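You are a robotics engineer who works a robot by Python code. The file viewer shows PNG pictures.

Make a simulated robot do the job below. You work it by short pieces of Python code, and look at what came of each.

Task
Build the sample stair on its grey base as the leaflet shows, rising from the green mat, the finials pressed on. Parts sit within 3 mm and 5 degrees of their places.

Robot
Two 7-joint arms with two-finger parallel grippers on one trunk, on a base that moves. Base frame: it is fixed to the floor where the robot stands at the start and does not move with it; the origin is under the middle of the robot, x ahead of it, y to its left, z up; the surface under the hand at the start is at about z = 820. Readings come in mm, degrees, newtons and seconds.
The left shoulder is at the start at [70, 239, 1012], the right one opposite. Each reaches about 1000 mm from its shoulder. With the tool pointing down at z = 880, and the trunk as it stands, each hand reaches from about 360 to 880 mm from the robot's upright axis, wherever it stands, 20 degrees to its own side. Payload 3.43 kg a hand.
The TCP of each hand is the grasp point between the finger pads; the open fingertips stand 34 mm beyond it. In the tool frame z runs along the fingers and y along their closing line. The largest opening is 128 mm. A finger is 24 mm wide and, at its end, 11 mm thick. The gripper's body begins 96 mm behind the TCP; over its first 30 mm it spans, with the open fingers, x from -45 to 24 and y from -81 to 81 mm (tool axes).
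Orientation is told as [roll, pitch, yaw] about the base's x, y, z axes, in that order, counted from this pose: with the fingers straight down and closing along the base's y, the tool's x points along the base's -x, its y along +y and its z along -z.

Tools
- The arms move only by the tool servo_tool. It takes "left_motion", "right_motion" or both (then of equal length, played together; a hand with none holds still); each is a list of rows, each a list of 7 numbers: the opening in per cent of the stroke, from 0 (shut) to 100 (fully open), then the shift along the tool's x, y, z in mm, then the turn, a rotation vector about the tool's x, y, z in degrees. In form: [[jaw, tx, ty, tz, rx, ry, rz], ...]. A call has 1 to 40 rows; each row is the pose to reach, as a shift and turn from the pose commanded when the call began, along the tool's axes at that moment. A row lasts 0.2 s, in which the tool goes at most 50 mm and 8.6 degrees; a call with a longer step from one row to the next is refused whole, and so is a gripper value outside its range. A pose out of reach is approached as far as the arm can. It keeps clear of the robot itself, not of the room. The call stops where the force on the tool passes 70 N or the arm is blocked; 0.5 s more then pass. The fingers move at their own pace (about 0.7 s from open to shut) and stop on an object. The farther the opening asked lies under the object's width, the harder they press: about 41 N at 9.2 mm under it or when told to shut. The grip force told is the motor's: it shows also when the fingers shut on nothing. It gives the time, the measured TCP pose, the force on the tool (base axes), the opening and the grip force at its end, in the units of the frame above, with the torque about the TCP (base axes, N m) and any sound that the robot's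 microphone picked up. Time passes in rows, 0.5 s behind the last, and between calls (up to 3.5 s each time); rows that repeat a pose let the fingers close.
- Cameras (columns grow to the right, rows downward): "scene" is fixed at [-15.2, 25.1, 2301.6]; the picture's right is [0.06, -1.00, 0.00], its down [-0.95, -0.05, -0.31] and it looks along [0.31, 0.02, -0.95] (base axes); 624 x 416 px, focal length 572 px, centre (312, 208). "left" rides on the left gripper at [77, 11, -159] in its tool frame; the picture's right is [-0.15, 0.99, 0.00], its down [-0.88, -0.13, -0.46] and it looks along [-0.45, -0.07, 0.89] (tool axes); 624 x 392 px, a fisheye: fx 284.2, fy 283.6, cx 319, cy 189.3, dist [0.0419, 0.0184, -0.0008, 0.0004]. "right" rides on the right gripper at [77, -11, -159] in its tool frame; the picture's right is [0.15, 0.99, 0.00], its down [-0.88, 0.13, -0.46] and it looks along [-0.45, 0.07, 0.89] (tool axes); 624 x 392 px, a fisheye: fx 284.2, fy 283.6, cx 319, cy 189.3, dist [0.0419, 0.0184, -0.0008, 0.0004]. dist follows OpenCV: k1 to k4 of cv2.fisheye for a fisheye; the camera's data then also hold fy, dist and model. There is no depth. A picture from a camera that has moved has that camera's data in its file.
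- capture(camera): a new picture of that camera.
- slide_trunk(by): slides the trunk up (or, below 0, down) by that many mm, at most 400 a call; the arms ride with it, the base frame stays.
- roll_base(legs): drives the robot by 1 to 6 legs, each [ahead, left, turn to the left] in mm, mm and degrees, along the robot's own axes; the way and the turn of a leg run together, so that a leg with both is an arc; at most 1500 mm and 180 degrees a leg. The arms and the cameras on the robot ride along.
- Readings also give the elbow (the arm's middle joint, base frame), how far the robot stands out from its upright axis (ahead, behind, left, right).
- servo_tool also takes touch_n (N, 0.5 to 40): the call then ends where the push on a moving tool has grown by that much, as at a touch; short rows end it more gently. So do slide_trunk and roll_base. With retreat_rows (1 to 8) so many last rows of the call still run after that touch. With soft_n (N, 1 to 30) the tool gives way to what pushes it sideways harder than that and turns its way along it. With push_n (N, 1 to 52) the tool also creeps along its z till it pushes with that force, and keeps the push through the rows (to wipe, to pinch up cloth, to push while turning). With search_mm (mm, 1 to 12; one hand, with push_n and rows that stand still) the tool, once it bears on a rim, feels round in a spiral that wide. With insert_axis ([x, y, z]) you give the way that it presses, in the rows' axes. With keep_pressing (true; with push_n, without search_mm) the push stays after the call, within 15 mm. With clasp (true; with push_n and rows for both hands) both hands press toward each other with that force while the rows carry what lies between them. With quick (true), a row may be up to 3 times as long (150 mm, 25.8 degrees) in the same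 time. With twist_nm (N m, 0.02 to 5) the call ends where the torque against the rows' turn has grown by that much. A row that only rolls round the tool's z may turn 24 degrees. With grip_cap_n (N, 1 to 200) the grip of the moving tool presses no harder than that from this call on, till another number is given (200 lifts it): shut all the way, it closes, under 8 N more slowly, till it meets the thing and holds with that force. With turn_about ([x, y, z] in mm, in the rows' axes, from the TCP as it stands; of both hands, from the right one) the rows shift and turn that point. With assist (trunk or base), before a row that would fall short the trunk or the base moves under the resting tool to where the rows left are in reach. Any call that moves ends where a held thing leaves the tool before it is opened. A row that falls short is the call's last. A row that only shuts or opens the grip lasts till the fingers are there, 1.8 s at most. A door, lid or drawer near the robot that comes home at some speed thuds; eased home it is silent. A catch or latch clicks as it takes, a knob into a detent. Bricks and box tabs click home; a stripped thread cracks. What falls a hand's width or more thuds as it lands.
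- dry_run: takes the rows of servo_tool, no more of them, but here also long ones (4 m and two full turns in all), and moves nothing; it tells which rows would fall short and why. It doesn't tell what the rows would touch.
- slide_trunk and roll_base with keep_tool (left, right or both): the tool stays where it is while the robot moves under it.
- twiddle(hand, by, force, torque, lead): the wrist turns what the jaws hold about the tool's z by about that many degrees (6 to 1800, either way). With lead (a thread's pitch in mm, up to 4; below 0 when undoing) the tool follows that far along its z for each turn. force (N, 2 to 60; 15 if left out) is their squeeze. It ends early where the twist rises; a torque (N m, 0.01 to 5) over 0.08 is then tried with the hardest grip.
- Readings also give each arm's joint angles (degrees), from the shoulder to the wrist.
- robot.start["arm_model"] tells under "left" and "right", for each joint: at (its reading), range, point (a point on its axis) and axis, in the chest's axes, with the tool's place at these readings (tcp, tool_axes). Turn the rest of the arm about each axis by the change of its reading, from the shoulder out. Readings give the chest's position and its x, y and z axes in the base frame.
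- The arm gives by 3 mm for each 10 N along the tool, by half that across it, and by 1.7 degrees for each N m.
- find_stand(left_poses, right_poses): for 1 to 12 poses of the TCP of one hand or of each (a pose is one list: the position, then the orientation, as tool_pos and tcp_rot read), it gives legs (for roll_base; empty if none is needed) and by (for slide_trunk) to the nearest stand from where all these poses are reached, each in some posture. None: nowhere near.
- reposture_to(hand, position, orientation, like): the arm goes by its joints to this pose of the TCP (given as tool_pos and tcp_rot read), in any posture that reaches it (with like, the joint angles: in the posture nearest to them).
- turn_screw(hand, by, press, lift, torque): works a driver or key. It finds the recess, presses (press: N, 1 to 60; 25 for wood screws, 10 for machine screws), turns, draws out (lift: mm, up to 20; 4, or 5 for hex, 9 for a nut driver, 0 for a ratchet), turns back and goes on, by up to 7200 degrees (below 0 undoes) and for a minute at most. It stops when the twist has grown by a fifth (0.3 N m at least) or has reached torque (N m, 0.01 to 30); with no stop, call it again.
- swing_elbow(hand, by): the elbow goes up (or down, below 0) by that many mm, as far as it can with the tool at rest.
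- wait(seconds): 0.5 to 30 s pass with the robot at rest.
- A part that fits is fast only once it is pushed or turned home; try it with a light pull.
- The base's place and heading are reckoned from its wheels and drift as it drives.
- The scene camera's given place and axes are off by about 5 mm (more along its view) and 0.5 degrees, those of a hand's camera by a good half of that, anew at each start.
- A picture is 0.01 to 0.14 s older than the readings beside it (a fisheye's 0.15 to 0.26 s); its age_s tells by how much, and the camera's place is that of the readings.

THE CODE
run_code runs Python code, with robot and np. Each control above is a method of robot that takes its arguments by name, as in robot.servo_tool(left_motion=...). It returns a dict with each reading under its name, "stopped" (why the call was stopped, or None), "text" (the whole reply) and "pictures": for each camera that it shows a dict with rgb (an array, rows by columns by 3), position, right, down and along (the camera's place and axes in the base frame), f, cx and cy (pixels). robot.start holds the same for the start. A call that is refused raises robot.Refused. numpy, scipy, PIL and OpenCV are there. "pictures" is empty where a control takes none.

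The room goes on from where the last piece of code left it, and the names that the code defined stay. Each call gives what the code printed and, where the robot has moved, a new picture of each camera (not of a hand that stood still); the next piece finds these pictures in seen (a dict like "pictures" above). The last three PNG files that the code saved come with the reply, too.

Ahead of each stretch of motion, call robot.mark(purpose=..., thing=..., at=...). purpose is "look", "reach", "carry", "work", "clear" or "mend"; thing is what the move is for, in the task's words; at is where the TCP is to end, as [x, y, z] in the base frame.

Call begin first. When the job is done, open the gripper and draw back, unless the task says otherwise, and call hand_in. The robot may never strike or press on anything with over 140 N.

Request:
begin()

```text
The code runs in /workdir/runs/start0.
t: 0.0
left_tool_pos: [355.9, 485.9, 1134.0]
left_tcp_rot: [-0.2, 0.2, 0.1]
left_force: [-0.4, 0.1, 0.6]
left_ft_torque: [-0.03, 0.01, 0.02]
left_gripper_width: 127.9
left_grasp_force: 0.0
left_joint angles: [13.1, 127.0, 13.0, 105.8, 133.4, -102.7, 20.9]
left_elbow: [39.2, 575.1, 1277.7]
right_tool_pos: [666.8, 63.3, 1145.0]
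right_tcp_rot: [0.0, 0.0, 0.0]
right_force: [-0.4, 0.3, 0.1]
right_ft_torque: [0.01, -0.04, 0.0]
right_gripper_width: 128.1
right_grasp_force: 0.1
right_joint angles: [121.7, -11.9, -88.2, 25.8, -70.8, 115.1, -137.5]
right_elbow: [422.2, -117.6, 1230.2]
trunk travel left (down, up): [-492.0, 448.0]
robot x, y, heading: [-1.3, 0.7, -0.0]
stands out: [725.0, 299.0, 665.0, 308.0]
chest position: [3.1, 1.8, 1012.0]
chest axes: [[1.0, 0.0, -0.0031], [0.0, 1.0, -0.0023], [0.0031, 0.0023, 1.0]]
at 0 s; pictures: scene, right, left
```

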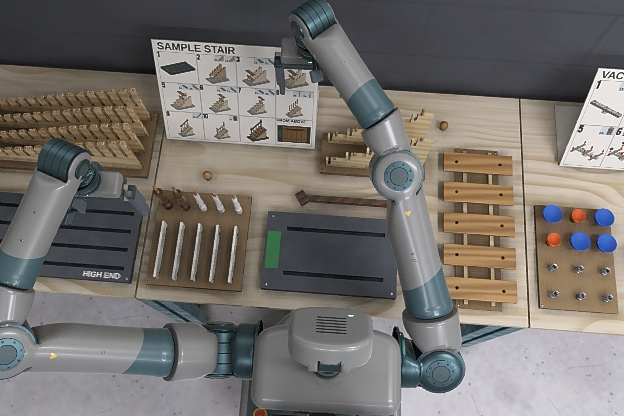

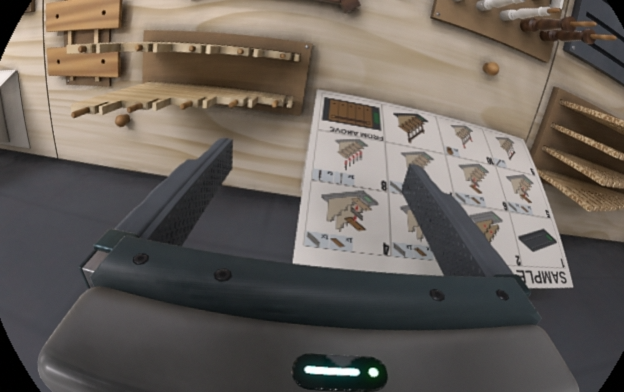

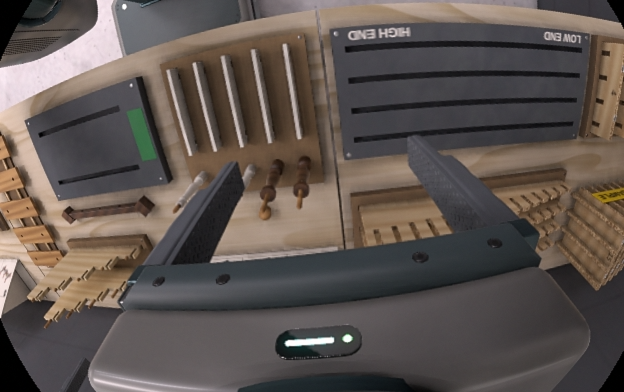

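```python
from PIL import Image
import cv2, os
print(robot.start.keys())
P=robot.start['pictures']
for k,v in P.items():
    print(k,{a:b for a,b in v.items() if a!='rgb'})
def save(img,name,box=None,s=3):
    if box: img=img[box[1]:box[3],box[0]:box[2]]
    im=Image.fromarray(img); im=im.resize((im.width*s,im.height*s),Image.LANCZOS); im.save(name)
save(P['scene']['rgb'],'a.png',(140,25,330,160),7)
save(P['scene']['rgb'],'b.png',(130,90,540,320),4)
save(P['right']['rgb'][::-1,::-1].copy(),'c.png',(40,90,340,310),5)
print(robot.start['arm_model'])
```

```text
dict_keys(['stopped', 'text', 't', 'left_tool_pos', 'left_tcp_rot', 'left_force', 'left_ft_torque', 'left_gripper_width', 'left_grasp_force', 'left_joint angles', 'left_elbow', 'right_tool_pos', 'right_tcp_rot', 'right_force', 'right_ft_torque', 'right_gripper_width', 'right_grasp_force', 'right_joint angles', 'right_elbow', 'trunk travel left (down, up)', 'robot x, y, heading', 'stands out', 'chest position', 'chest axes', 'pictures', 'arm_model'])
scene {'position': array([ -15.2,   25.1, 2301.6]), 'right': array([ 0.0558, -0.9984,  0.    ]), 'down': array([-0.9504, -0.0531, -0.3064]), 'along': array([ 0.3059,  0.0171, -0.9519]), 'f': 571.5, 'cx': 312.0, 'cy': 208.0, 'age_s': 0.039}
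right {'position': array([ 590. ,   52. , 1304.2]), 'right': array([-0.1436,  0.9897, -0.    ]), 'down': array([0.8809, 0.1279, 0.4557]), 'along': array([ 0.4511,  0.0654, -0.8901]), 'f': 284.2, 'cx': 319.0, 'cy': 189.3, 'fy': 283.6, 'dist': array([ 0.0419,  0.0184, -0.0008,  0.0004]), 'model': 'fisheye', 'age_s': 0.172}
left {'position': array([ 280.3,  498.2, 1293.3]), 'right': array([ 0.1459,  0.9893, -0.0017]), 'down': array([ 0.8807, -0.1291,  0.4557]), 'along': array([ 0.4507, -0.068 , -0.8901]), 'f': 284.2, 'cx': 319.0, 'cy': 189.3, 'fy': 283.6, 'dist': array([ 0.0419,  0.0184, -0.0008,  0.0004]), 'model': 'fisheye', 'age_s': 0.165}
{'left': {'at': [13.1, 126.98, 13.01, 105.84, 133.42, -102.68, 20.9], 'range': [[-66.0, 170.0], [-23.0, 147.0], [-147.0, 147.0], [2.0, 144.0], [-164.0, 164.0], [-115.0, 115.0], [-172.0, 172.0]], 'point': [[66.8, 161.0, 0.9], [66.8, 237.2, 1.1], [49.1, 339.7, 76.6], [37.3, 574.4, 265.7], [139.0, 560.6, 311.7], [347.4, 480.8, 362.8], [347.7, 481.0, 307.8]], 'axis': [[0.0, -1.0, -0.0023], [0.9733, -0.0005, 0.2297], [0.1382, -0.7975, -0.5873], [0.3978, 0.5877, -0.7045], [-0.9103, 0.3488, -0.223], [-0.3567, -0.9342, -0.0051], [-0.0052, -0.0035, 1.0]], 'slides': [False, False, False, False, False, False, False], 'tcp': [348.6, 481.6, 126.8], 'tool_axes': [[-1.0, 0.0001, -0.0052], [0.0, 1.0, 0.0035], [0.0052, 0.0035, -1.0]]}, 'right': {'at': [121.69, -11.9, -88.23, 25.79, -70.81, 115.08, -137.47], 'range': [[-66.0, 170.0], [-23.0, 147.0], [-147.0, 147.0], [2.0, 144.0], [-164.0, 164.0], [-115.0, 115.0], [-172.0, 172.0]], 'point': [[66.8, -165.6, 0.2], [66.8, -241.7, 0.0], [173.6, -215.4, 66.5], [416.6, -122.0, 218.9], [505.7, -82.1, 275.0], [657.9, 57.5, 373.6], [658.2, 57.8, 318.6]], 'axis': [[0.0, -1.0, -0.0023], [0.528, 0.0019, -0.8492], [0.831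, 0.205, 0.5171], [-0.5223, -0.0321, 0.8521], [0.6651, 0.6101, 0.4306], [-0.6757, 0.7371, -0.0008], [0.006, 0.0045, -1.0]], 'slides': [False, False, False, False, False, False, False], 'tcp': [659.3, 58.6, 137.6], 'tool_axes': [[-1.0, 0.0004, -0.006], [0.0004, 1.0, 0.0045], [0.006, 0.0045, -1.0]]}}
at 0 s; pictures: a.png, b.png, c.png
```

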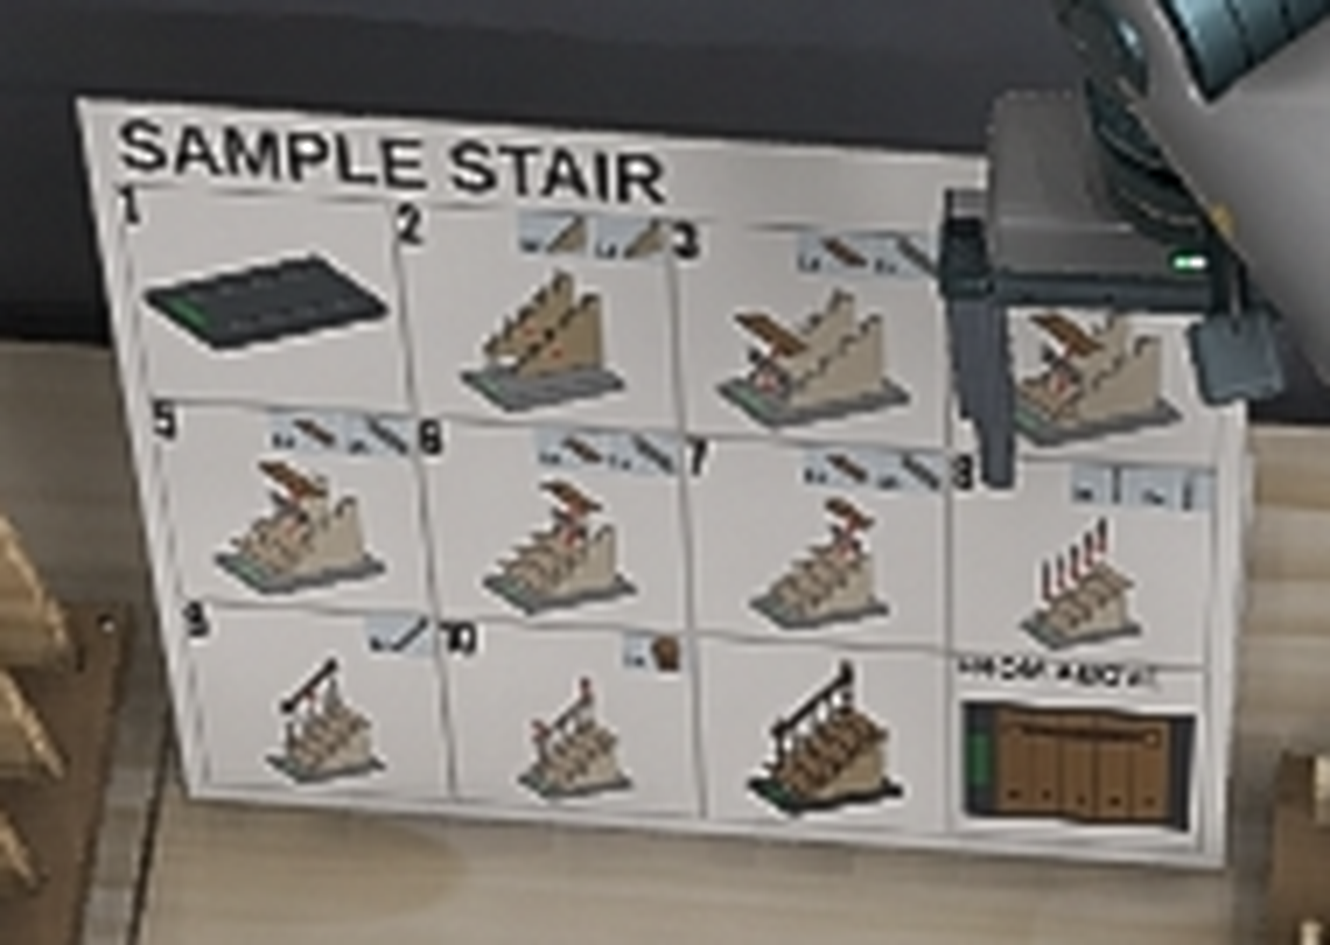

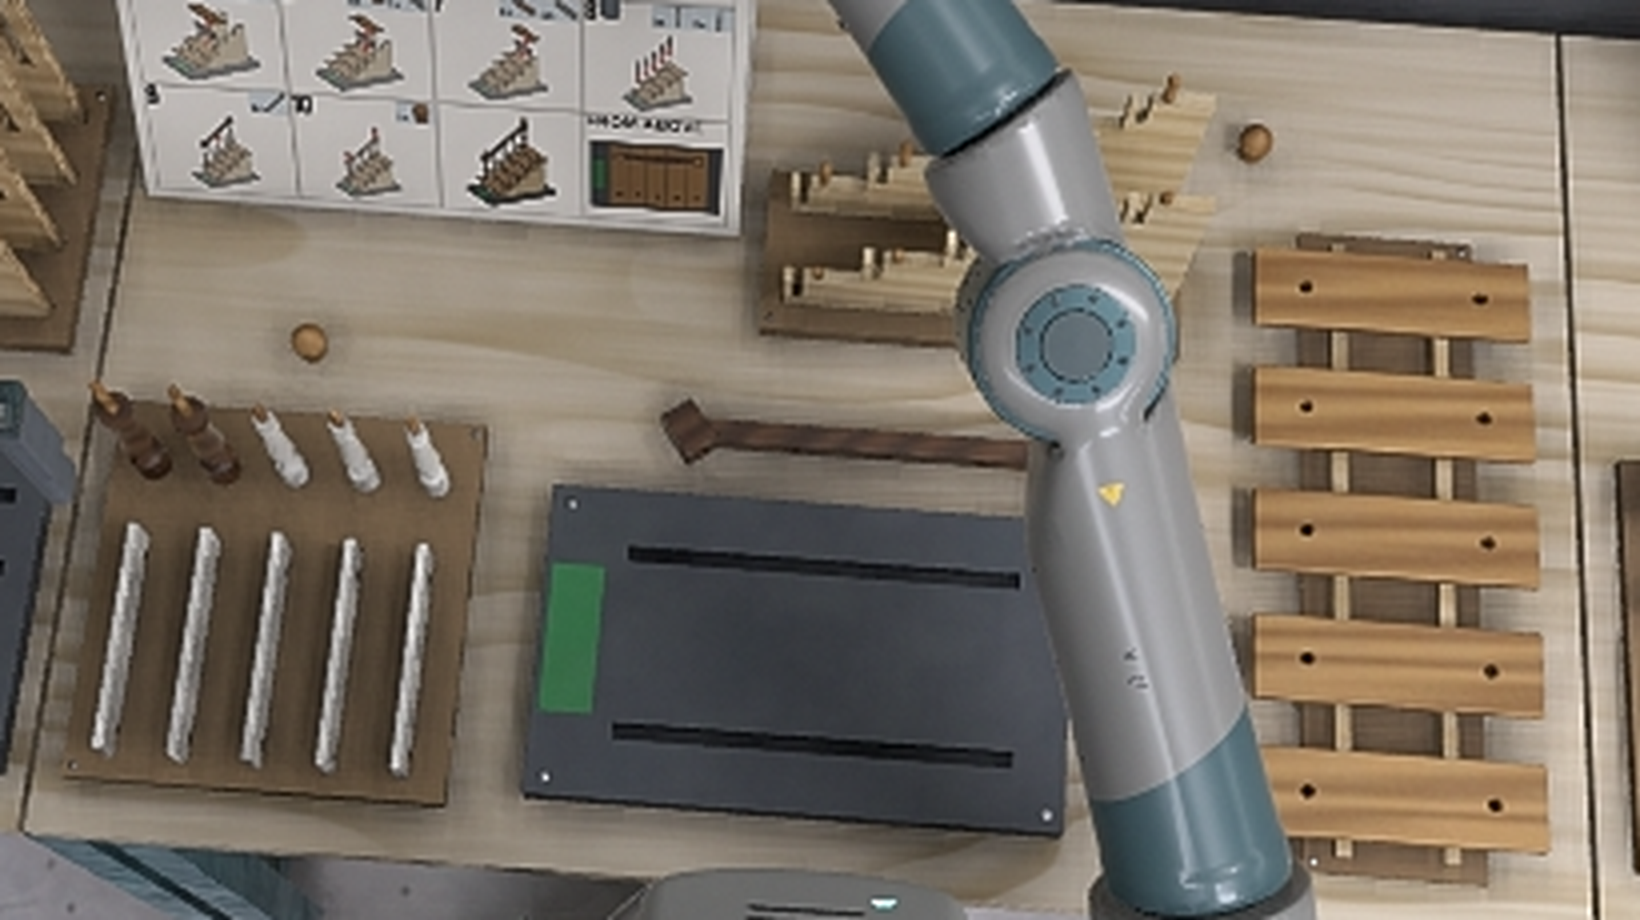

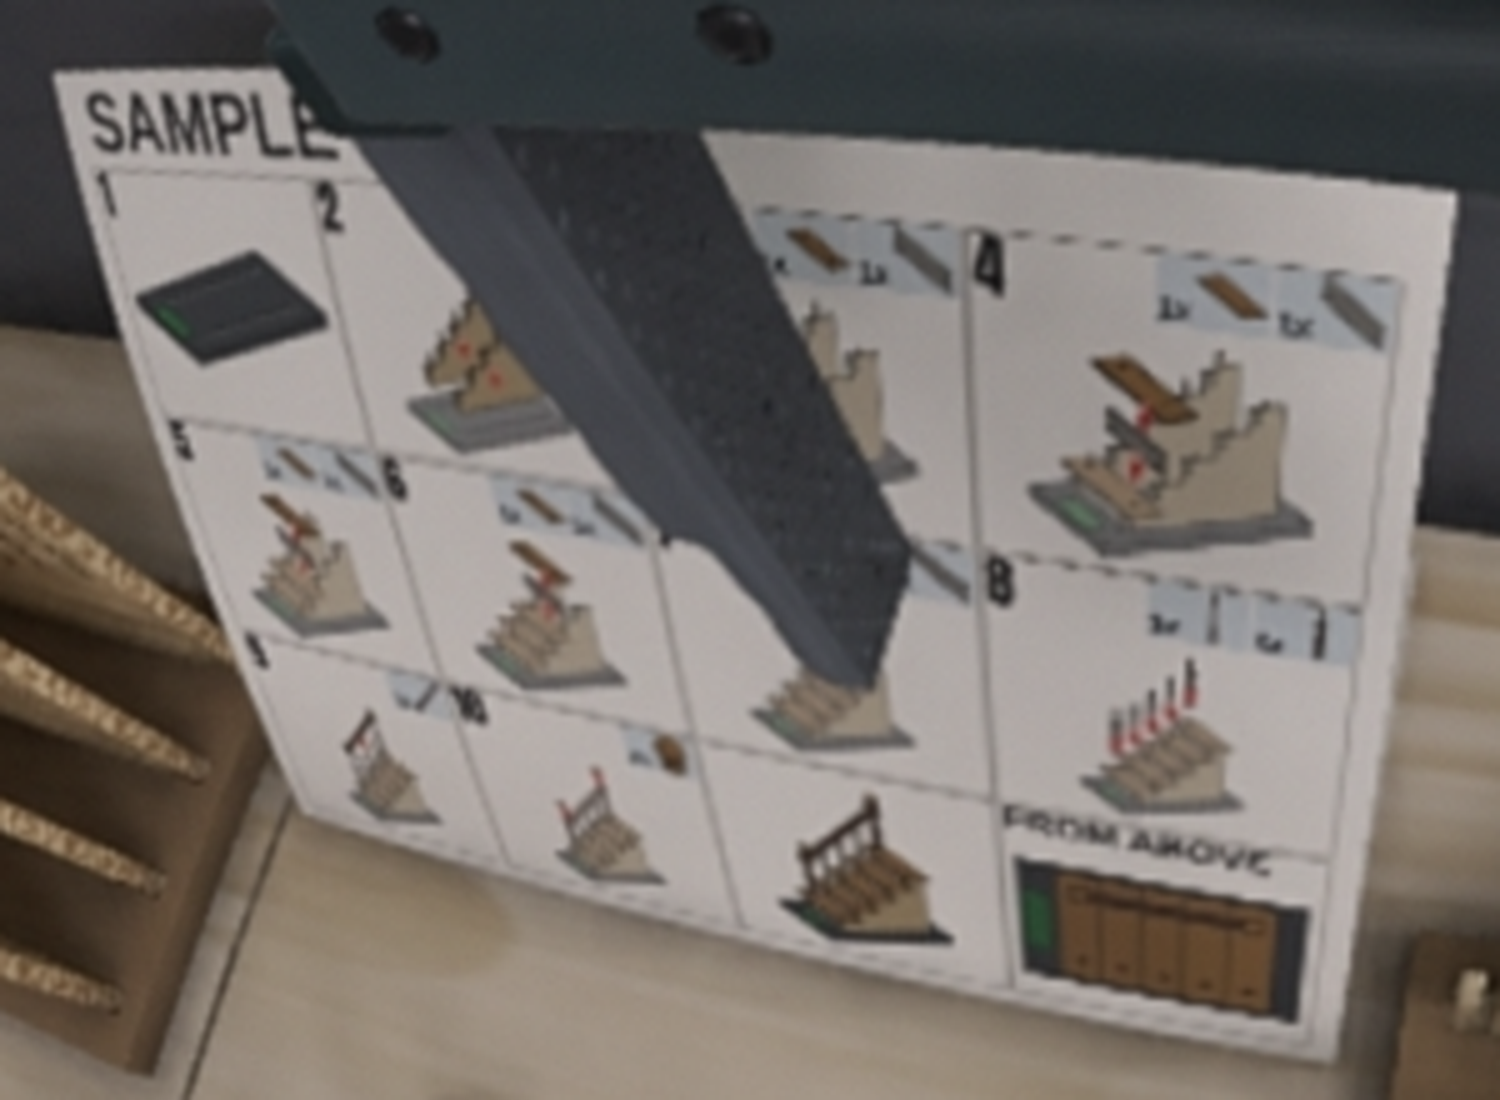

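```python
src = r'''
import numpy as np, cv2
from PIL import Image, ImageDraw
from scipy.spatial.transform import Rotation as Rot
from scipy.optimize import least_squares
def ray(c,u,v):
    x=(u-c['cx'])/c['f']; y=(v-c['cy'])/c.get('fy',c['f'])
    if c.get('model')=='fisheye':
        td=np.hypot(x,y); k=c['dist']; t=td
        for i in range(20):
            t=td/(1+k[0]*t**2+k[1]*t**4+k[2]*t**6+k[3]*t**8)
        d=np.array([np.sin(t)*x/max(td,1e-12),np.sin(t)*y/max(td,1e-12),np.cos(t)])
    else:
        d=np.array([x,y,1.]); d/=np.linalg.norm(d)
    return d[0]*np.array(c['right'])+d[1]*np.array(c['down'])+d[2]*np.array(c['along'])
def proj(c,p):
    p=np.asarray(p,float); q=p-np.array(c['position'])
    X=q@np.array(c['right']);Y=q@np.array(c['down']);Z=q@np.array(c['along'])
    if c.get('model')=='fisheye':
        r=np.hypot(X,Y); t=np.arctan2(r,Z); k=c['dist']
        td=t*(1+k[0]*t**2+k[1]*t**4+k[2]*t**6+k[3]*t**8)
        s=td/np.maximum(r,1e-9)
        return np.stack([c['cx']+c['f']*X*s,c['cy']+c['fy']*Y*s],-1)
    return np.stack([c['cx']+c['f']*X/Z,c['cy']+c['f']*Y/Z],-1)
def onz(c,u,v,z):
    d=ray(c,u,v); o=np.array(c['position']); return o+d*(z-o[2])/d[2]
def onplane(c,u,v,p0,n):
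    d=ray(c,u,v); o=np.array(c['position']); n=np.array(n,float); return o+d*((np.array(p0)-o)@n)/(d@n)
def tri(obs):
    A=np.zeros((3,3));b=np.zeros(3)
    for c,u,v in obs:
        d=ray(c,u,v); M=np.eye(3)-np.outer(d,d); A+=M; b+=M@np.array(c['position'])
    p=np.linalg.solve(A,b)
    return p,[np.round(proj(c,p)-np.array([u,v]),1) for c,u,v in obs]
def zoom(c,name,box,s=5,pts=None,grid=10,lines=None,gain=1.0,gamma=1.0):
    img=c['rgb'] if isinstance(c,dict) else c
    x0,y0,x1,y1=box
    a=img[y0:y1,x0:x1].astype(float)
    a=np.clip(((a/255)**gamma)*255*gain,0,255).astype(np.uint8)
    im=Image.fromarray(a); im=im.resize((im.width*s,im.height*s),Image.BICUBIC)
    d=ImageDraw.Draw(im)
    f=lambda u,v:((u-x0+.5)*s,(v-y0+.5)*s)
    if grid:
        for u in range((x0+grid-1)//grid*grid,x1,grid):
            X=f(u,0)[0]; d.line([X,0,X,8],fill=(255,255,0)); d.text((X+2,8),str(u),fill=(255,255,0))
        for v in range((y0+grid-1)//grid*grid,y1,grid):
            Y=f(0,v)[1]; d.line([0,Y,8,Y],fill=(255,255,0)); d.text((10,Y-5),str(v),fill=(255,255,0))
        for u in range((x0+grid-1)//grid*grid,x1,grid):
            for v in range((y0+grid-1)//grid*grid,y1,grid):
                X,Y=f(u,v); d.point([(X,Y),(X+1,Y),(X-1,Y),(X,Y+1),(X,Y-1)],fill=(0,255,255))
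    if pts is not None:
        for p in pts:
            u,v=proj(c,p) if len(p)==3 else p
            X,Y=f(u,v); d.line([X-5,Y,X+5,Y],fill=(255,0,0)); d.line([X,Y-5,X,Y+5],fill=(255,0,0))
    if lines is not None:
        for L in lines:
            L=np.array(L,float)
            for a_,b_ in zip(L[:-1],L[1:]):
                q=proj(c,np.linspace(a_,b_,10)); d.line([f(*w) for w in q],fill=(0,255,0))
    im.save(name); return im
def ortho(c,name,o,ex,ey,xr,yr,s=4,grid=10,pts=None,gain=1.0,gamma=1.0,lines=None):
    """picture resampled on plane o+a*ex+b*ey; a grows right, b grows up"""
    o=np.array(o,float);ex=np.array(ex,float);ey=np.array(ey,float)
    a=xr[0]+(np.arange(int((xr[1]-xr[0])*s))+.5)/s; b=yr[1]-(np.arange(int((yr[1]-yr[0])*s))+.5)/s
    A,B=np.meshgrid(a,b); Pp=o+A[...,None]*ex+B[...,None]*ey
    uv=proj(c,Pp).astype(np.float32)
    out=cv2.remap(c['rgb'],uv[...,0],uv[...,1],cv2.INTER_CUBIC)
    raw=out.copy()
    out=np.clip(((out/255.)**gamma)*255*gain,0,255).astype(np.uint8)
    im=Image.fromarray(out); d=ImageDraw.Draw(im)
    f=lambda x,y:((x-xr[0])*s,(yr[1]-y)*s)
    if grid:
        xs=np.arange(np.ceil(xr[0]/grid)*grid,xr[1],grid); ys=np.arange(np.ceil(yr[0]/grid)*grid,yr[1],grid)
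        for x in xs:
            X=f(x,0)[0]; d.line([X,0,X,8],fill=(255,255,0)); d.text((X+2,8),'%d'%x,fill=(255,255,0))
        for y in ys:
            Y=f(0,y)[1]; d.line([0,Y,8,Y],fill=(255,255,0)); d.text((10,Y-5),'%d'%y,fill=(255,255,0))
        for x in xs:
            for y in ys:
                X,Y=f(x,y); d.point([(X,Y),(X+1,Y),(X-1,Y),(X,Y+1),(X,Y-1)],fill=(0,255,255))
    if pts is not None:
        for p in pts:
            X,Y=f(*p); d.line([X-5,Y,X+5,Y],fill=(255,0,0)); d.line([X,Y-5,X,Y+5],fill=(255,0,0))
    if lines is not None:
        for L in lines: d.line([f(*p) for p in L],fill=(0,255,0))
    if name: im.save(name)
    return raw
def top(c,name,z,xr,yr,s=4,grid=10,**k):
    """view from above: up = +x, right = -y; labels along the top are -y"""
    return ortho(c,name,[0,0,z],[0,-1,0],[1,0,0],(-yr[1],-yr[0]),xr,s,grid,**k)
'''
open('util.py','w').write(src); exec(src)
np.set_printoptions(precision=2,suppress=True,linewidth=160)
S0=P['scene'];L0=P['left'];R0=P['right']
top(S0,'a.png',820,(180,720),(-560,420),s=1.6,grid=50)
zoom(R0,'b.png',(30,0,380,140),4,grid=20)
zoom(L0,'c.png',(0,20,340,330),4,grid=20)
```

```text
at 0 s; pictures: a.png, b.png, c.png
```

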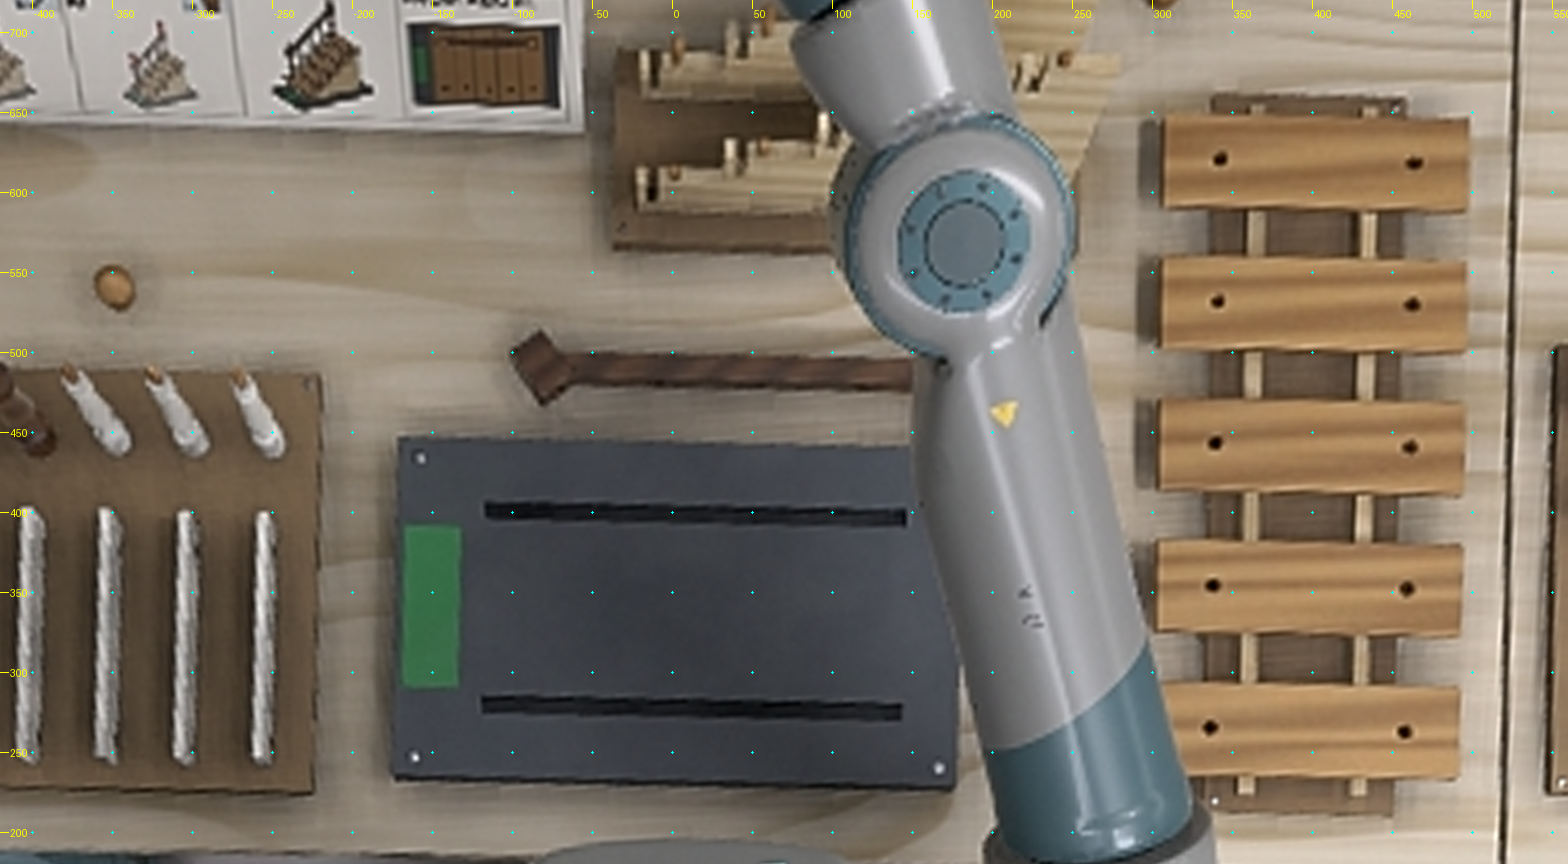

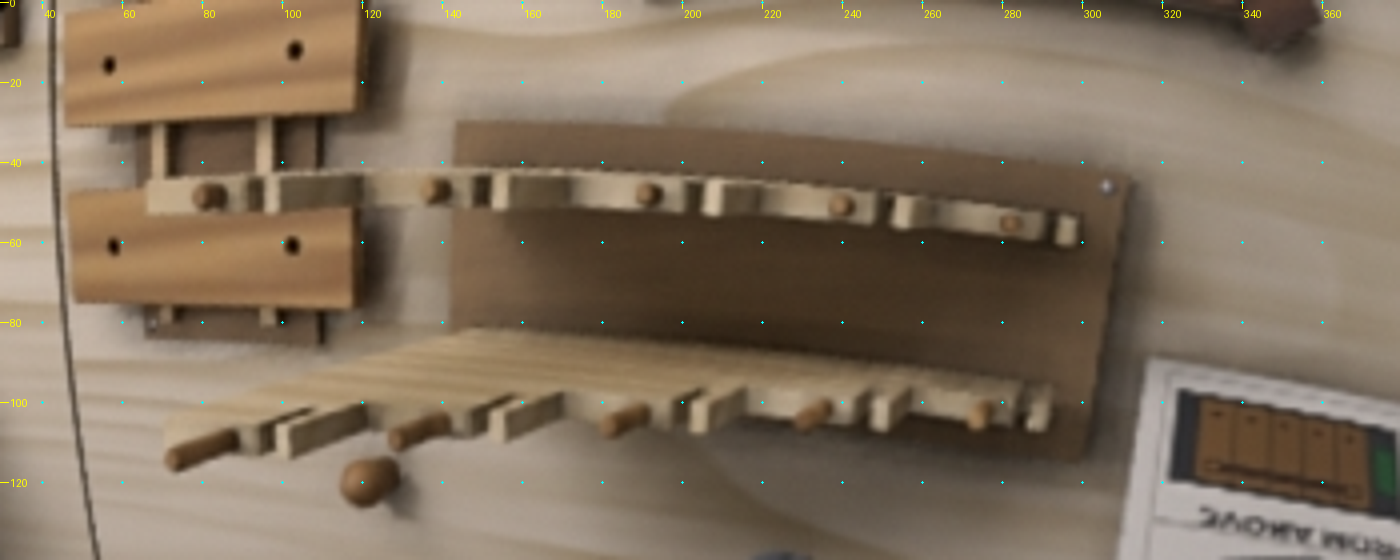

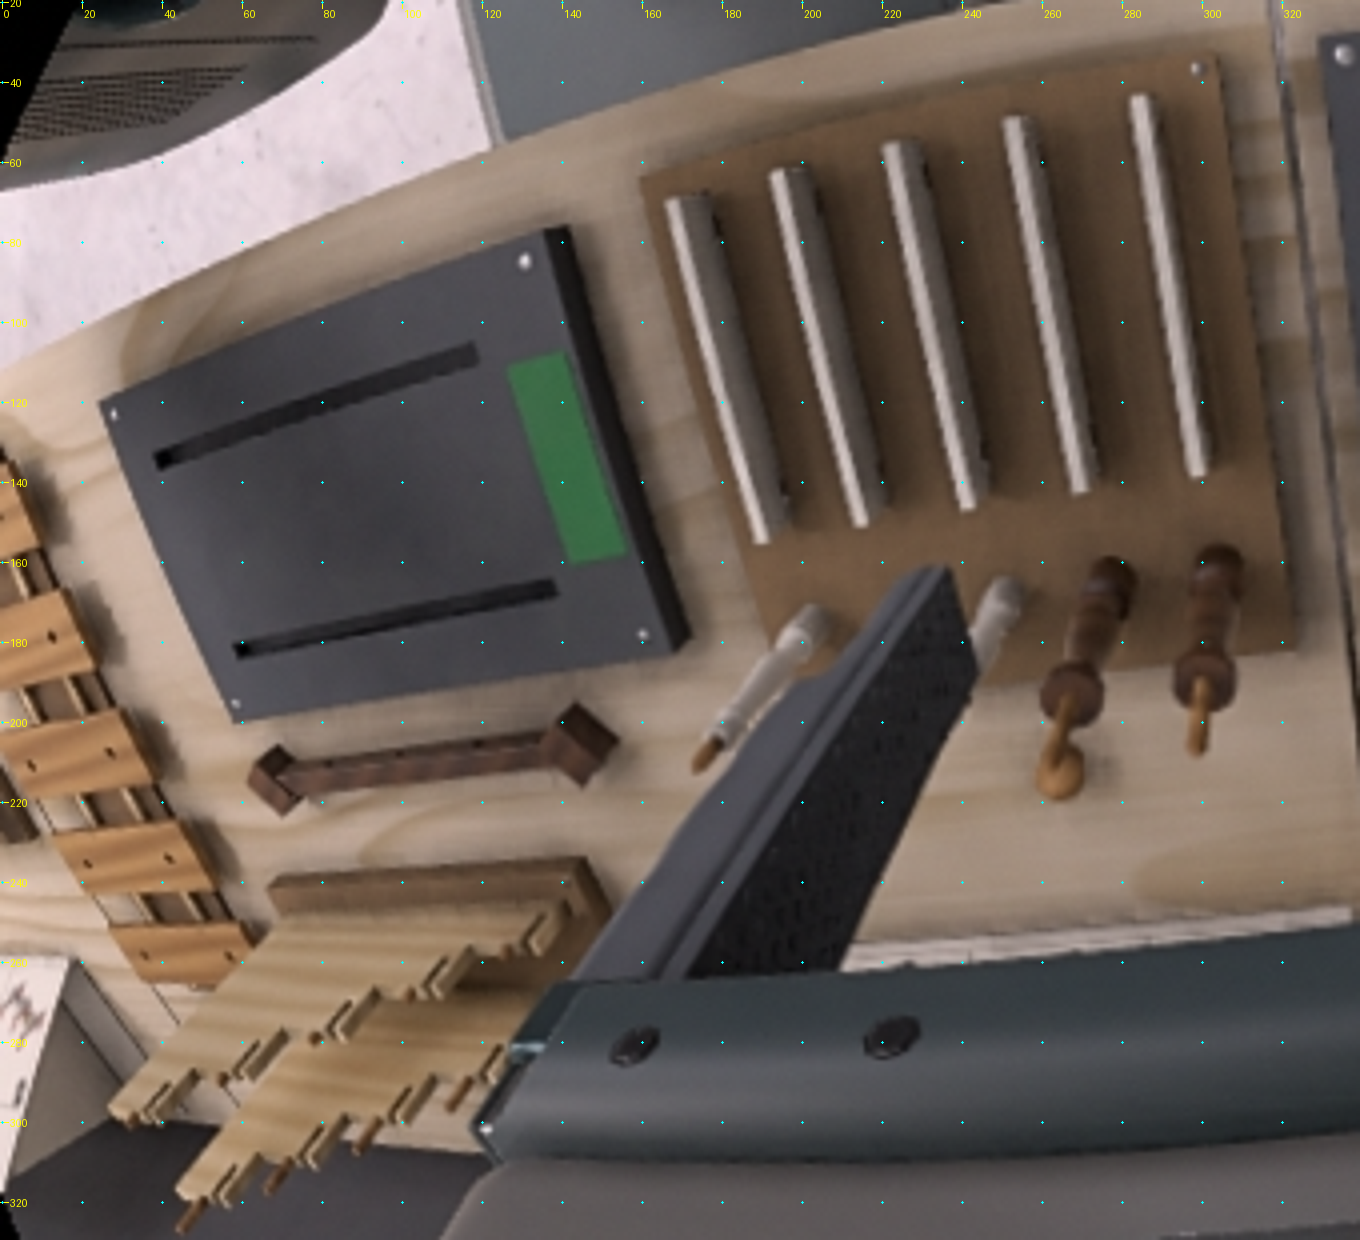

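```python
src2=r'''
D0=np.diag([-1.,1,-1])
def Rt(rpy): return Rot.from_euler('xyz',rpy,degrees=True).as_matrix()@D0
def rpy_of(R): return Rot.from_matrix(R@D0).as_euler('xyz',degrees=True)
AM=robot.start['arm_model']
def fk(h,q,full=False):
    m=AM[h]; R=np.eye(3); t=np.zeros(3); pts=[]
    for i in range(7):
        p=np.array(m['point'][i]); a=np.array(m['axis'][i]); a=a/np.linalg.norm(a)
        pts.append(R@p+t)
        Ri=Rot.from_rotvec(a*np.radians(q[i]-m['at'][i])).as_matrix()
        t=t+R@(p-Ri@p); R=R@Ri
    T=R@np.array(m['tcp'])+t; RR=R@np.array(m['tool_axes']).T
    return (T,RR,pts) if full else (T,RR)
def ik(h,pos,R,chest,q0,w=0.02,marg=3):
    rg=np.array(AM[h]['range']); lo=rg[:,0]+marg; hi=rg[:,1]-marg
    q0=np.clip(np.array(q0,float),lo+.01,hi-.01)
    def f(q):
        T,RR=fk(h,q); return np.r_[T+chest-pos,5*np.degrees(Rot.from_matrix(RR@R.T).as_rotvec()),w*(q-q0)]
    s=least_squares(f,q0,bounds=(lo,hi),max_nfev=60)
    return s.x,np.linalg.norm(s.fun[:6])
'''
open('util2.py','w').write(src2); exec(src2)
st=robot.start
for h in ['left','right']:
    T,R,pts=fk(h,st[h+'_joint angles'],True); print(T+st['chest position'],rpy_of(R),pts[3]+st['chest position'])
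zoom(S0,'a.png',(250,195,410,310),8)
zoom(S0,'b.png',(135,160,265,300),8)
zoom(S0,'c.png',(310,95,530,320),5)
print(robot.find_stand(right_poses=[[275,-40,980,0,0,-90],[645,-150,960,0,0,-90],[260,-390,860,0,0,90],[610,-390,860,0,0,90],[335,90,880,0,0,0]],left_poses=[[320,260,860,0,0,0],[335,110,860,0,0,0],[397,-120,1150,0,0,0]]))
```

```text
[ 351.73  483.63 1138.99] [ 0.23 -0.3   0.04] [  40.38  576.11 1277.81]
[ 662.2    60.5  1149.75] [ 0.27 -0.33  0.03] [ 419.65 -120.2  1230.98]
{'stopped': None, 'text': 'legs: [[75.0, -75.0, 0.0]]\nby: 400.0', 'legs': [[75.0, -75.0, 0.0]], 'by': 400.0, 'pictures': {}}
at 0 s; pictures: scene, a.png, b.png, c.png
```

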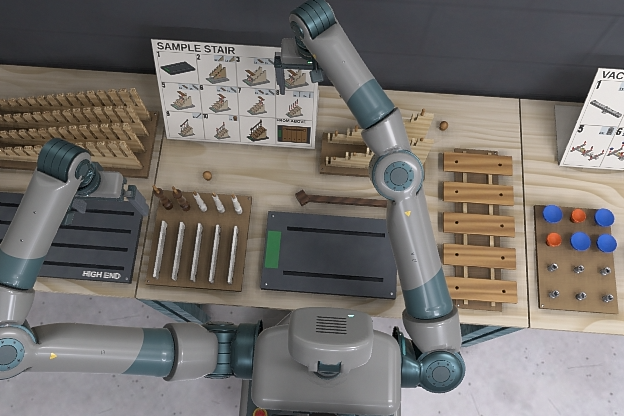

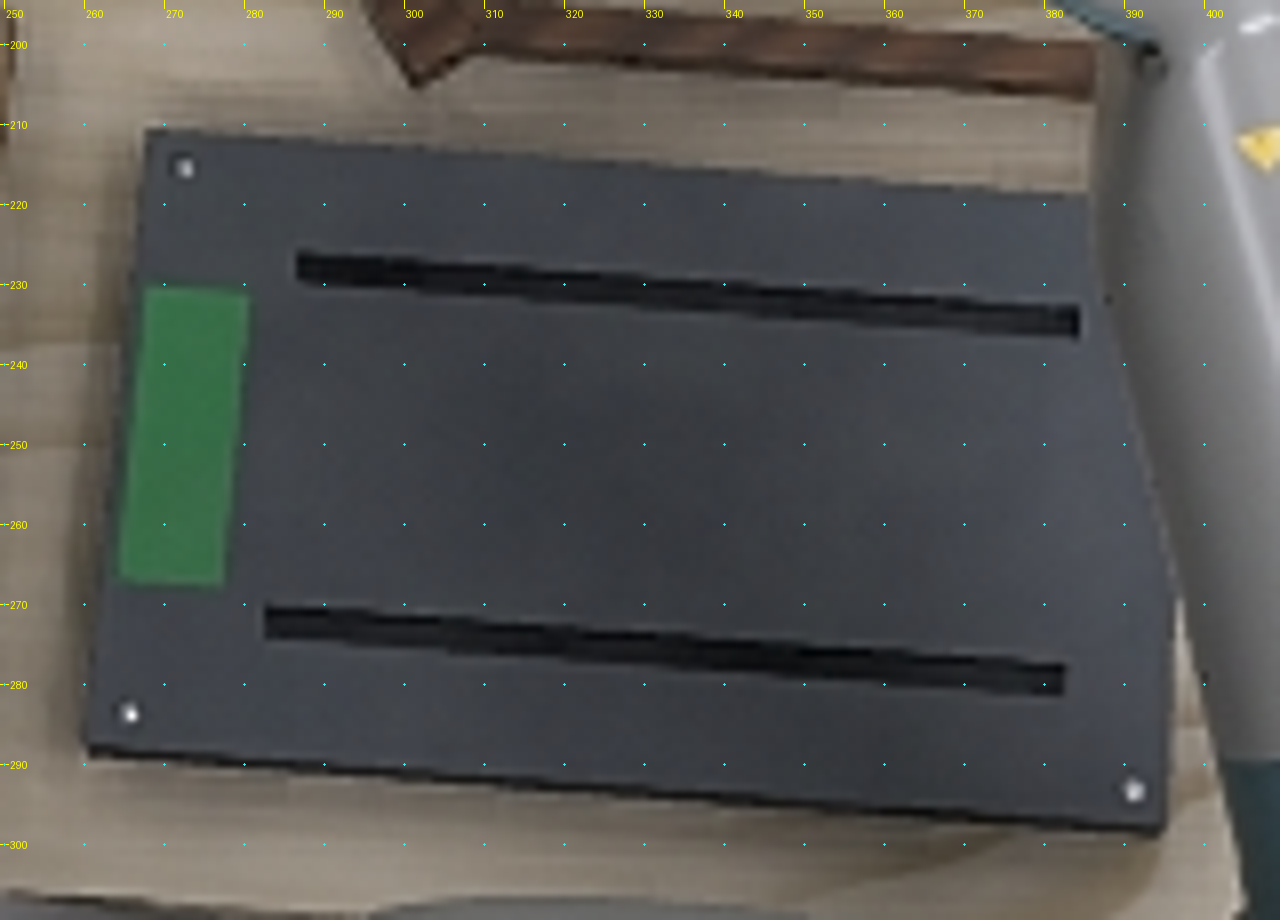

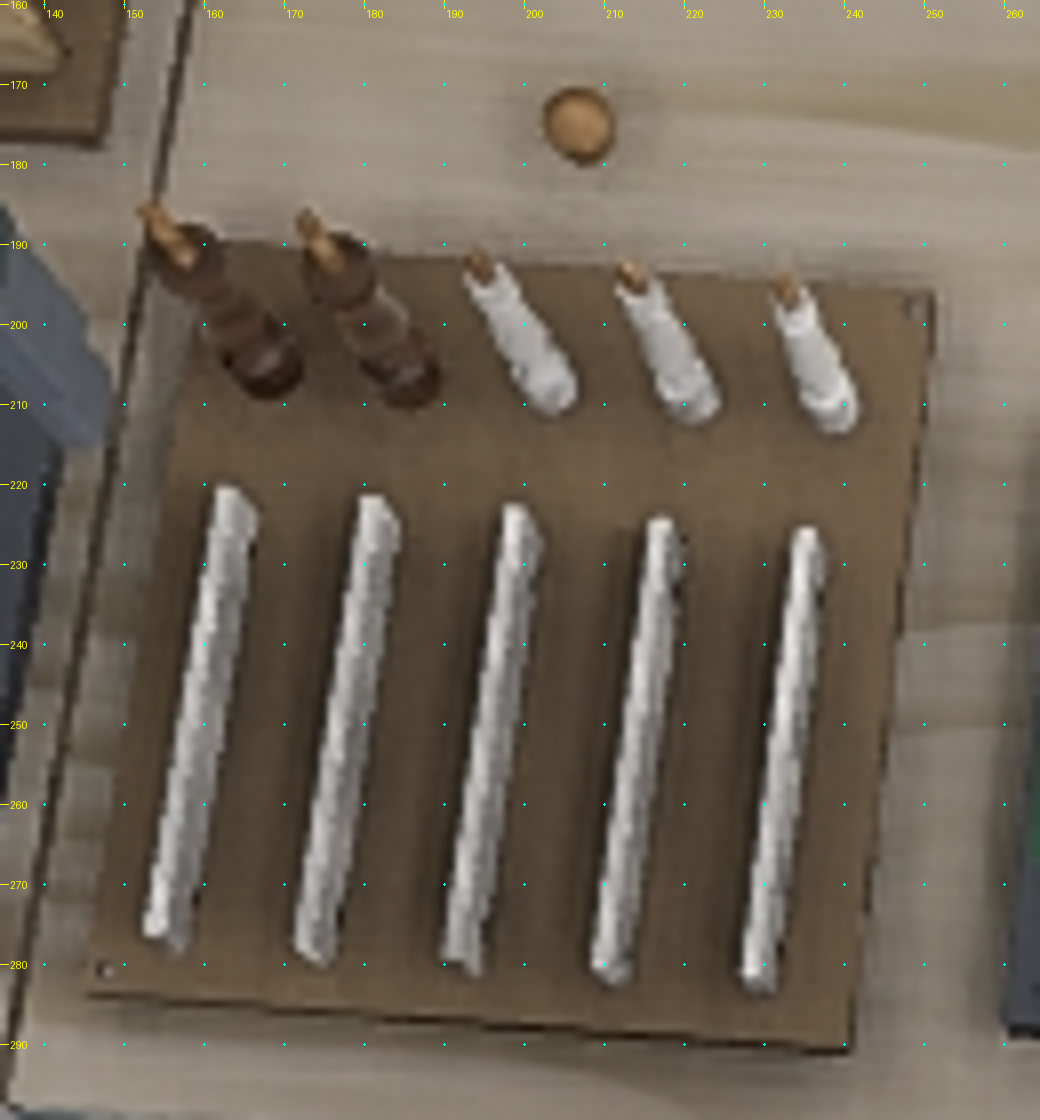

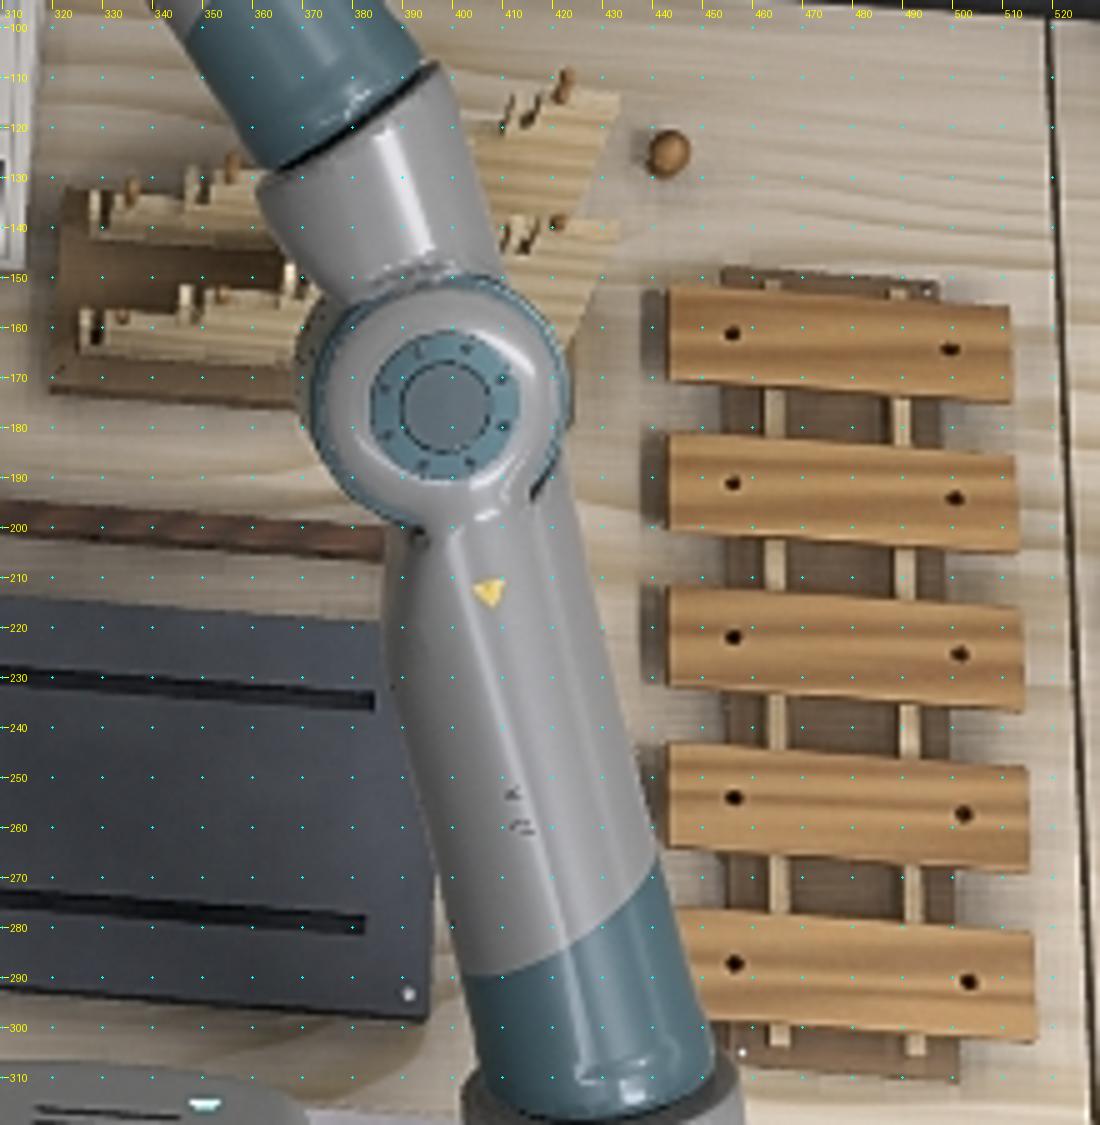

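```python
def T(n,*o):
    p,r=tri(o); print(n,p,r); return p
T('screw FL',(S0,272.7,215.5),(L0,160,178))
T('screw NL',(S0,265.8,283.6),(L0,130.6,84.6))
T('screw NR',(S0,391.3,293.2),(L0,27.9,122.7))
T('np1',(S0,334,158),(R0,282,55.3),(L0,126.5,257.5))
T('np2',(S0,354,153.5),(R0,239.5,50.8),(L0,102,268))
T('np3',(R0,191.5,48),(L0,78.3,279))
T('np4',(R0,137.5,47),(L0,55.2,289.2))
T('np5',(S0,421.5,139),(R0,81,48.3),(L0,32,300.5))
T('fp1',(S0,336,131.5),(R0,274,104))
T('fp2',(S0,356,126.5),(R0,230.5,104.5),(L0,112,296.5))
T('fp3',(R0,182,106.5),(L0,89,307))
T('fp4',(R0,128.5,109),(L0,67,316.5))
T('fp5',(S0,423,109.5),(R0,73,114.5),(L0,44.5,326.5))
T('hole far L',(S0,456,161.2),(R0,102.5,60.8))
T('hole far R',(S0,499.7,164.3),(R0,57.8,60.8))
T('hole 2 L',(S0,456.2,191.1),(R0,103.2,12),(L0,41.6,234))
T('hole 2 R',(S0,500.5,194.1),(R0,56.7,15.6),(L0,21.3,235.2))
T('finR',(S0,443.3,125.3),(R0,121.5,120))
T('finL',(S0,206.8,175),(L0,264,213),(R0,490.5,68))
T('newel1 tip',(S0,153.2,186),(L0,298.5,206))
T('bal tip',(S0,232.6,195),(L0,174.5,211))
T('riser near',(S0,229,283),(L0,168,69.5))
T('riser far',(S0,235.3,225.5),(L0,189.8,155))
T('riser5 near',(S0,153.7,276.5),(L0,284.3,43.5))
T('riser5 far',(S0,163,220.2),(L0,299,138.5))
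T('rail corner',(S0,301.5,205),(L0,143.3,195.5))
```

```text
screw FL [437.73 156.68 829.43] [array([-0. , -2.5]), array([-0.8, -3.2])]
screw NL [251.47 158.72 826.03] [array([ 0.7, -2. ]), array([ 0.1, -3. ])]
screw NR [ 244.29 -166.94  829.19] [array([ 0.5, -2.2]), array([-0.3, -2.5])]
np1 [598.97  -0.33 867.48] [array([-0. , -2.6]), array([ 0.9, -0.1]), array([-1.3, -2.8])]
np2 [597.64 -53.05 906.35] [array([ 0.4, -2.4]), array([2. , 0.2]), array([-1.5, -2.5])]
np3 [ 599.94 -105.48  947.87] [array([1.9, 2.8]), array([-1.7, -0.9])]
np4 [ 599.04 -159.54  985.97] [array([2.6, 3.2]), array([-2. , -0.8])]
np5 [ 593.8  -209.12 1027.43] [array([ 0.2, -3.1]), array([ 3.7, -0. ]), array([-2.4, -2.4])]
fp1 [675.39  -4.88 859.42] [array([ 0.7, -0.3]), array([ 1.3, -0.5])]
fp2 [668.37 -54.43 927.4 ] [array([ 0.3, -3.1]), array([ 2.3, -1. ]), array([-1.5, -2.5])]
fp3 [ 672.29 -108.85  967.06] [array([1.5, 2.4]), array([-1.2, -0.8])]
fp4 [ 671.58 -163.98 1003.54] [array([2.4, 3.1]), array([-1.7, -0.9])]
fp5 [ 663.91 -210.14 1046.57] [array([ 0.5, -3. ]), array([ 4.5, -1.8]), array([-2.2, -1.4])]
hole far L [ 617.69 -341.15  836.86] [array([ 0.9, -1.4]), array([ 1.4, -1.9])]
hole far R [ 614.05 -460.32  839.23] [array([ 0.8, -1.3]), array([ 1.1, -1.8])]
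hole 2 L [ 533.01 -339.09  834.78] [array([ 0.4, -2.3]), array([2. , 0.4]), array([-1.6, -1.8])]
hole 2 R [ 530.13 -458.79  835.77] [array([ 0.4, -2.1]), array([2.2, 0.6]), array([-1.7, -1.5])]
finR [ 730.2  -308.79  830.65] [array([ 0.8, -1.8]), array([ 1.2, -2.6])]
finL [545.31 349.63 829.75] [array([-0.8, -2.8]), array([-0.6, -2.4]), array([-0.7, -1.9])]
newel1 tip [448.9  443.64 985.48] [array([-1. , -2.5]), array([-2.6, -4.5])]
bal tip [448.36 250.74 954.73] [array([-0.4, -3. ]), array([-1.7, -4.7])]
riser near [246.28 251.59 840.49] [array([ 1. , -2.5]), array([ 0.4, -4.1])]
riser far [397.81 250.96 850.94] [array([ 0.1, -2.4]), array([-0.7, -3.5])]
riser5 near [251.34 449.45 833.2 ] [array([ 1.1, -1.6]), array([ 1., -3.])]
riser5 far [402.96 445.34 846.02] [array([ 0.1, -2.3]), array([-0.7, -3.7])]
rail corner [477.57  81.86 810.54] [array([-0.1, -2.3]), array([-0.8, -2.8])]
at 0 s; pictures: none, as the robot has not moved
```

```python
import time
rng=np.random.default_rng(0)
def sols(h,pos,rpy,chest,n=14):
    rg=np.array(AM[h]['range']); out=[]
    R=Rt(rpy) if len(np.shape(rpy))==1 else rpy
    for i in range(n):
        q0=rg[:,0]+(rg[:,1]-rg[:,0])*rng.uniform(.15,.85,7)
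        q,e=ik(h,np.array(pos,float),R,np.array(chest,float),q0,w=0.005)
        if e<1.5: out.append((np.min(np.minimum(q-rg[:,0],rg[:,1]-q)),q,fk(h,q,True)[2][3]+chest))
    return sorted(out,key=lambda a:-a[0])
t0=time.time()
for b,hh in [(100,200)]:
    ch=np.array([3-b,2,1012+hh])
    for h,p,r in [('right',[275,-40,980],[0,0,-90]),('right',[275,-40,980],[0,0,90]),('right',[665,-150,980],[0,0,-90]),('right',[260,-390,850],[0,0,90]),('right',[260,-390,850],[0,0,-90]),('right',[615,-390,850],[0,0,90]),('right',[335,90,880],[0,0,0]),('left',[320,260,860],[0,0,0]),('left',[335,-100,1040],[0,0,0]),('left',[397,-120,1150],[0,0,0])]:
        s=sols(h,p,r,ch,8); print(b,hh,h,p,r)
        for a in s[:3]: print('    ',round(a[0]),a[1].round(),a[2].round())
print(time.time()-t0)
```

```text
100 200 right [275, -40, 980] [0, 0, -90]
     9 [ 89.  21. -88. 135. -90.  92.  24.] [ 382. -361. 1204.]
     9 [ 108.   18. -108.  135.  -86.   69.   23.] [ 369. -343. 1334.]
100 200 right [275, -40, 980] [0, 0, 90]
     9 [  78.   19.  -77.  135.   88. -104.   24.] [ 377. -352. 1133.]
     3 [  72.   18.  -70.  135.   87. -112.   24.] [ 370. -340. 1092.]
     3 [  72.   18.  -70.  135.   87. -112.   24.] [ 370. -340. 1092.]
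100 200 right [665, -150, 980] [0, 0, -90]
     29 [ 94.  18. -98.  58. -83.  86. -50.] [ 387. -341. 1235.]
     23 [ 89.  18. -86.  58.  87. -92. 130.] [ 387. -342. 1204.]
     3 [  73.   11.  -47.   58.   52. -112.  123.] [ 382. -301. 1109.]
100 200 right [260, -390, 850] [0, 0, 90]
     7 [  10.   69.  -22.  137. -113.   98.  142.] [  28. -634. 1051.]
     7 [   5.   63.  -14.  137. -114.  104.  139.] [  21. -618. 1015.]
     7 [ -54.  114.   17.  137. -111.   54.  159.] [ 137. -627. 1294.]
100 200 right [260, -390, 850] [0, 0, -90]
     7 [ -49.  130.    1.  137. -117.   35.   -9.] [ 201. -566. 1369.]
     7 [109. -10. 138. 137. -68. -46. -38.] [ 380. -186. 1327.]
     7 [ 51.  80. -73. 137.  70. -81. 148.] [  60. -655. 1151.]
100 200 right [615, -390, 850] [0, 0, 90]
     39 [ 83.  42. -99.  67.  91. -76. -64.] [ 307. -503. 1168.]
     28 [  72.   42.  -75.   67. -103.   87.  115.] [ 296. -500. 1112.]
     27 [  93.   39. -120.   67.  -76.   66.  114.] [ 319. -490. 1216.]
100 200 right [335, 90, 880] [0, 0, 0]
     27 [  84.    4. -100.  109.   81.  -82.  106.] [ 397. -239. 1166.]
     27 [  86.    4. -102.  109.   83.  -80.  107.] [ 398. -237. 1177.]
     26 [  90.    3. -106.  109.  -95.   75.  -73.] [ 399. -230. 1205.]
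100 200 left [320, 260, 860] [0, 0, 0]
     10 [ 55.  55. -70. 134.  70. -96.  74.] [ 197.  574. 1069.]
     7 [  40.   50.  -50.  134.   67. -108.   69.] [ 177.  552. 1003.]
     3 [-63. 144.  27. 134.  73. -42.  92.] [ 297.  481. 1351.]
100 200 left [335, -100, 1040] [0, 0, 0]
     26 [103.   3. -93. 109. -79.  84. -75.] [ 389.  232. 1307.]
     25 [ 97.   4. -88. 109.  98. -90. 106.] [ 395.  233. 1271.]
     3 [  80.    0.  -70.  109.   87. -112.  107.] [ 394.  209. 1151.]
100 200 left [397, -120, 1150] [0, 0, 0]
     24 [111.   1. -89.  91. -68.  90. -90.] [ 368.  217. 1372.]
     24 [120.   1. -99.  91. -60.  81. -94.] [ 345.  212. 1421.]
     23 [ 124.   -0. -106.   91.  -55.   76.  -98.] [ 327.  205. 1449.]
21.81255030632019
at 0 s; pictures: none, as the robot has not moved
```

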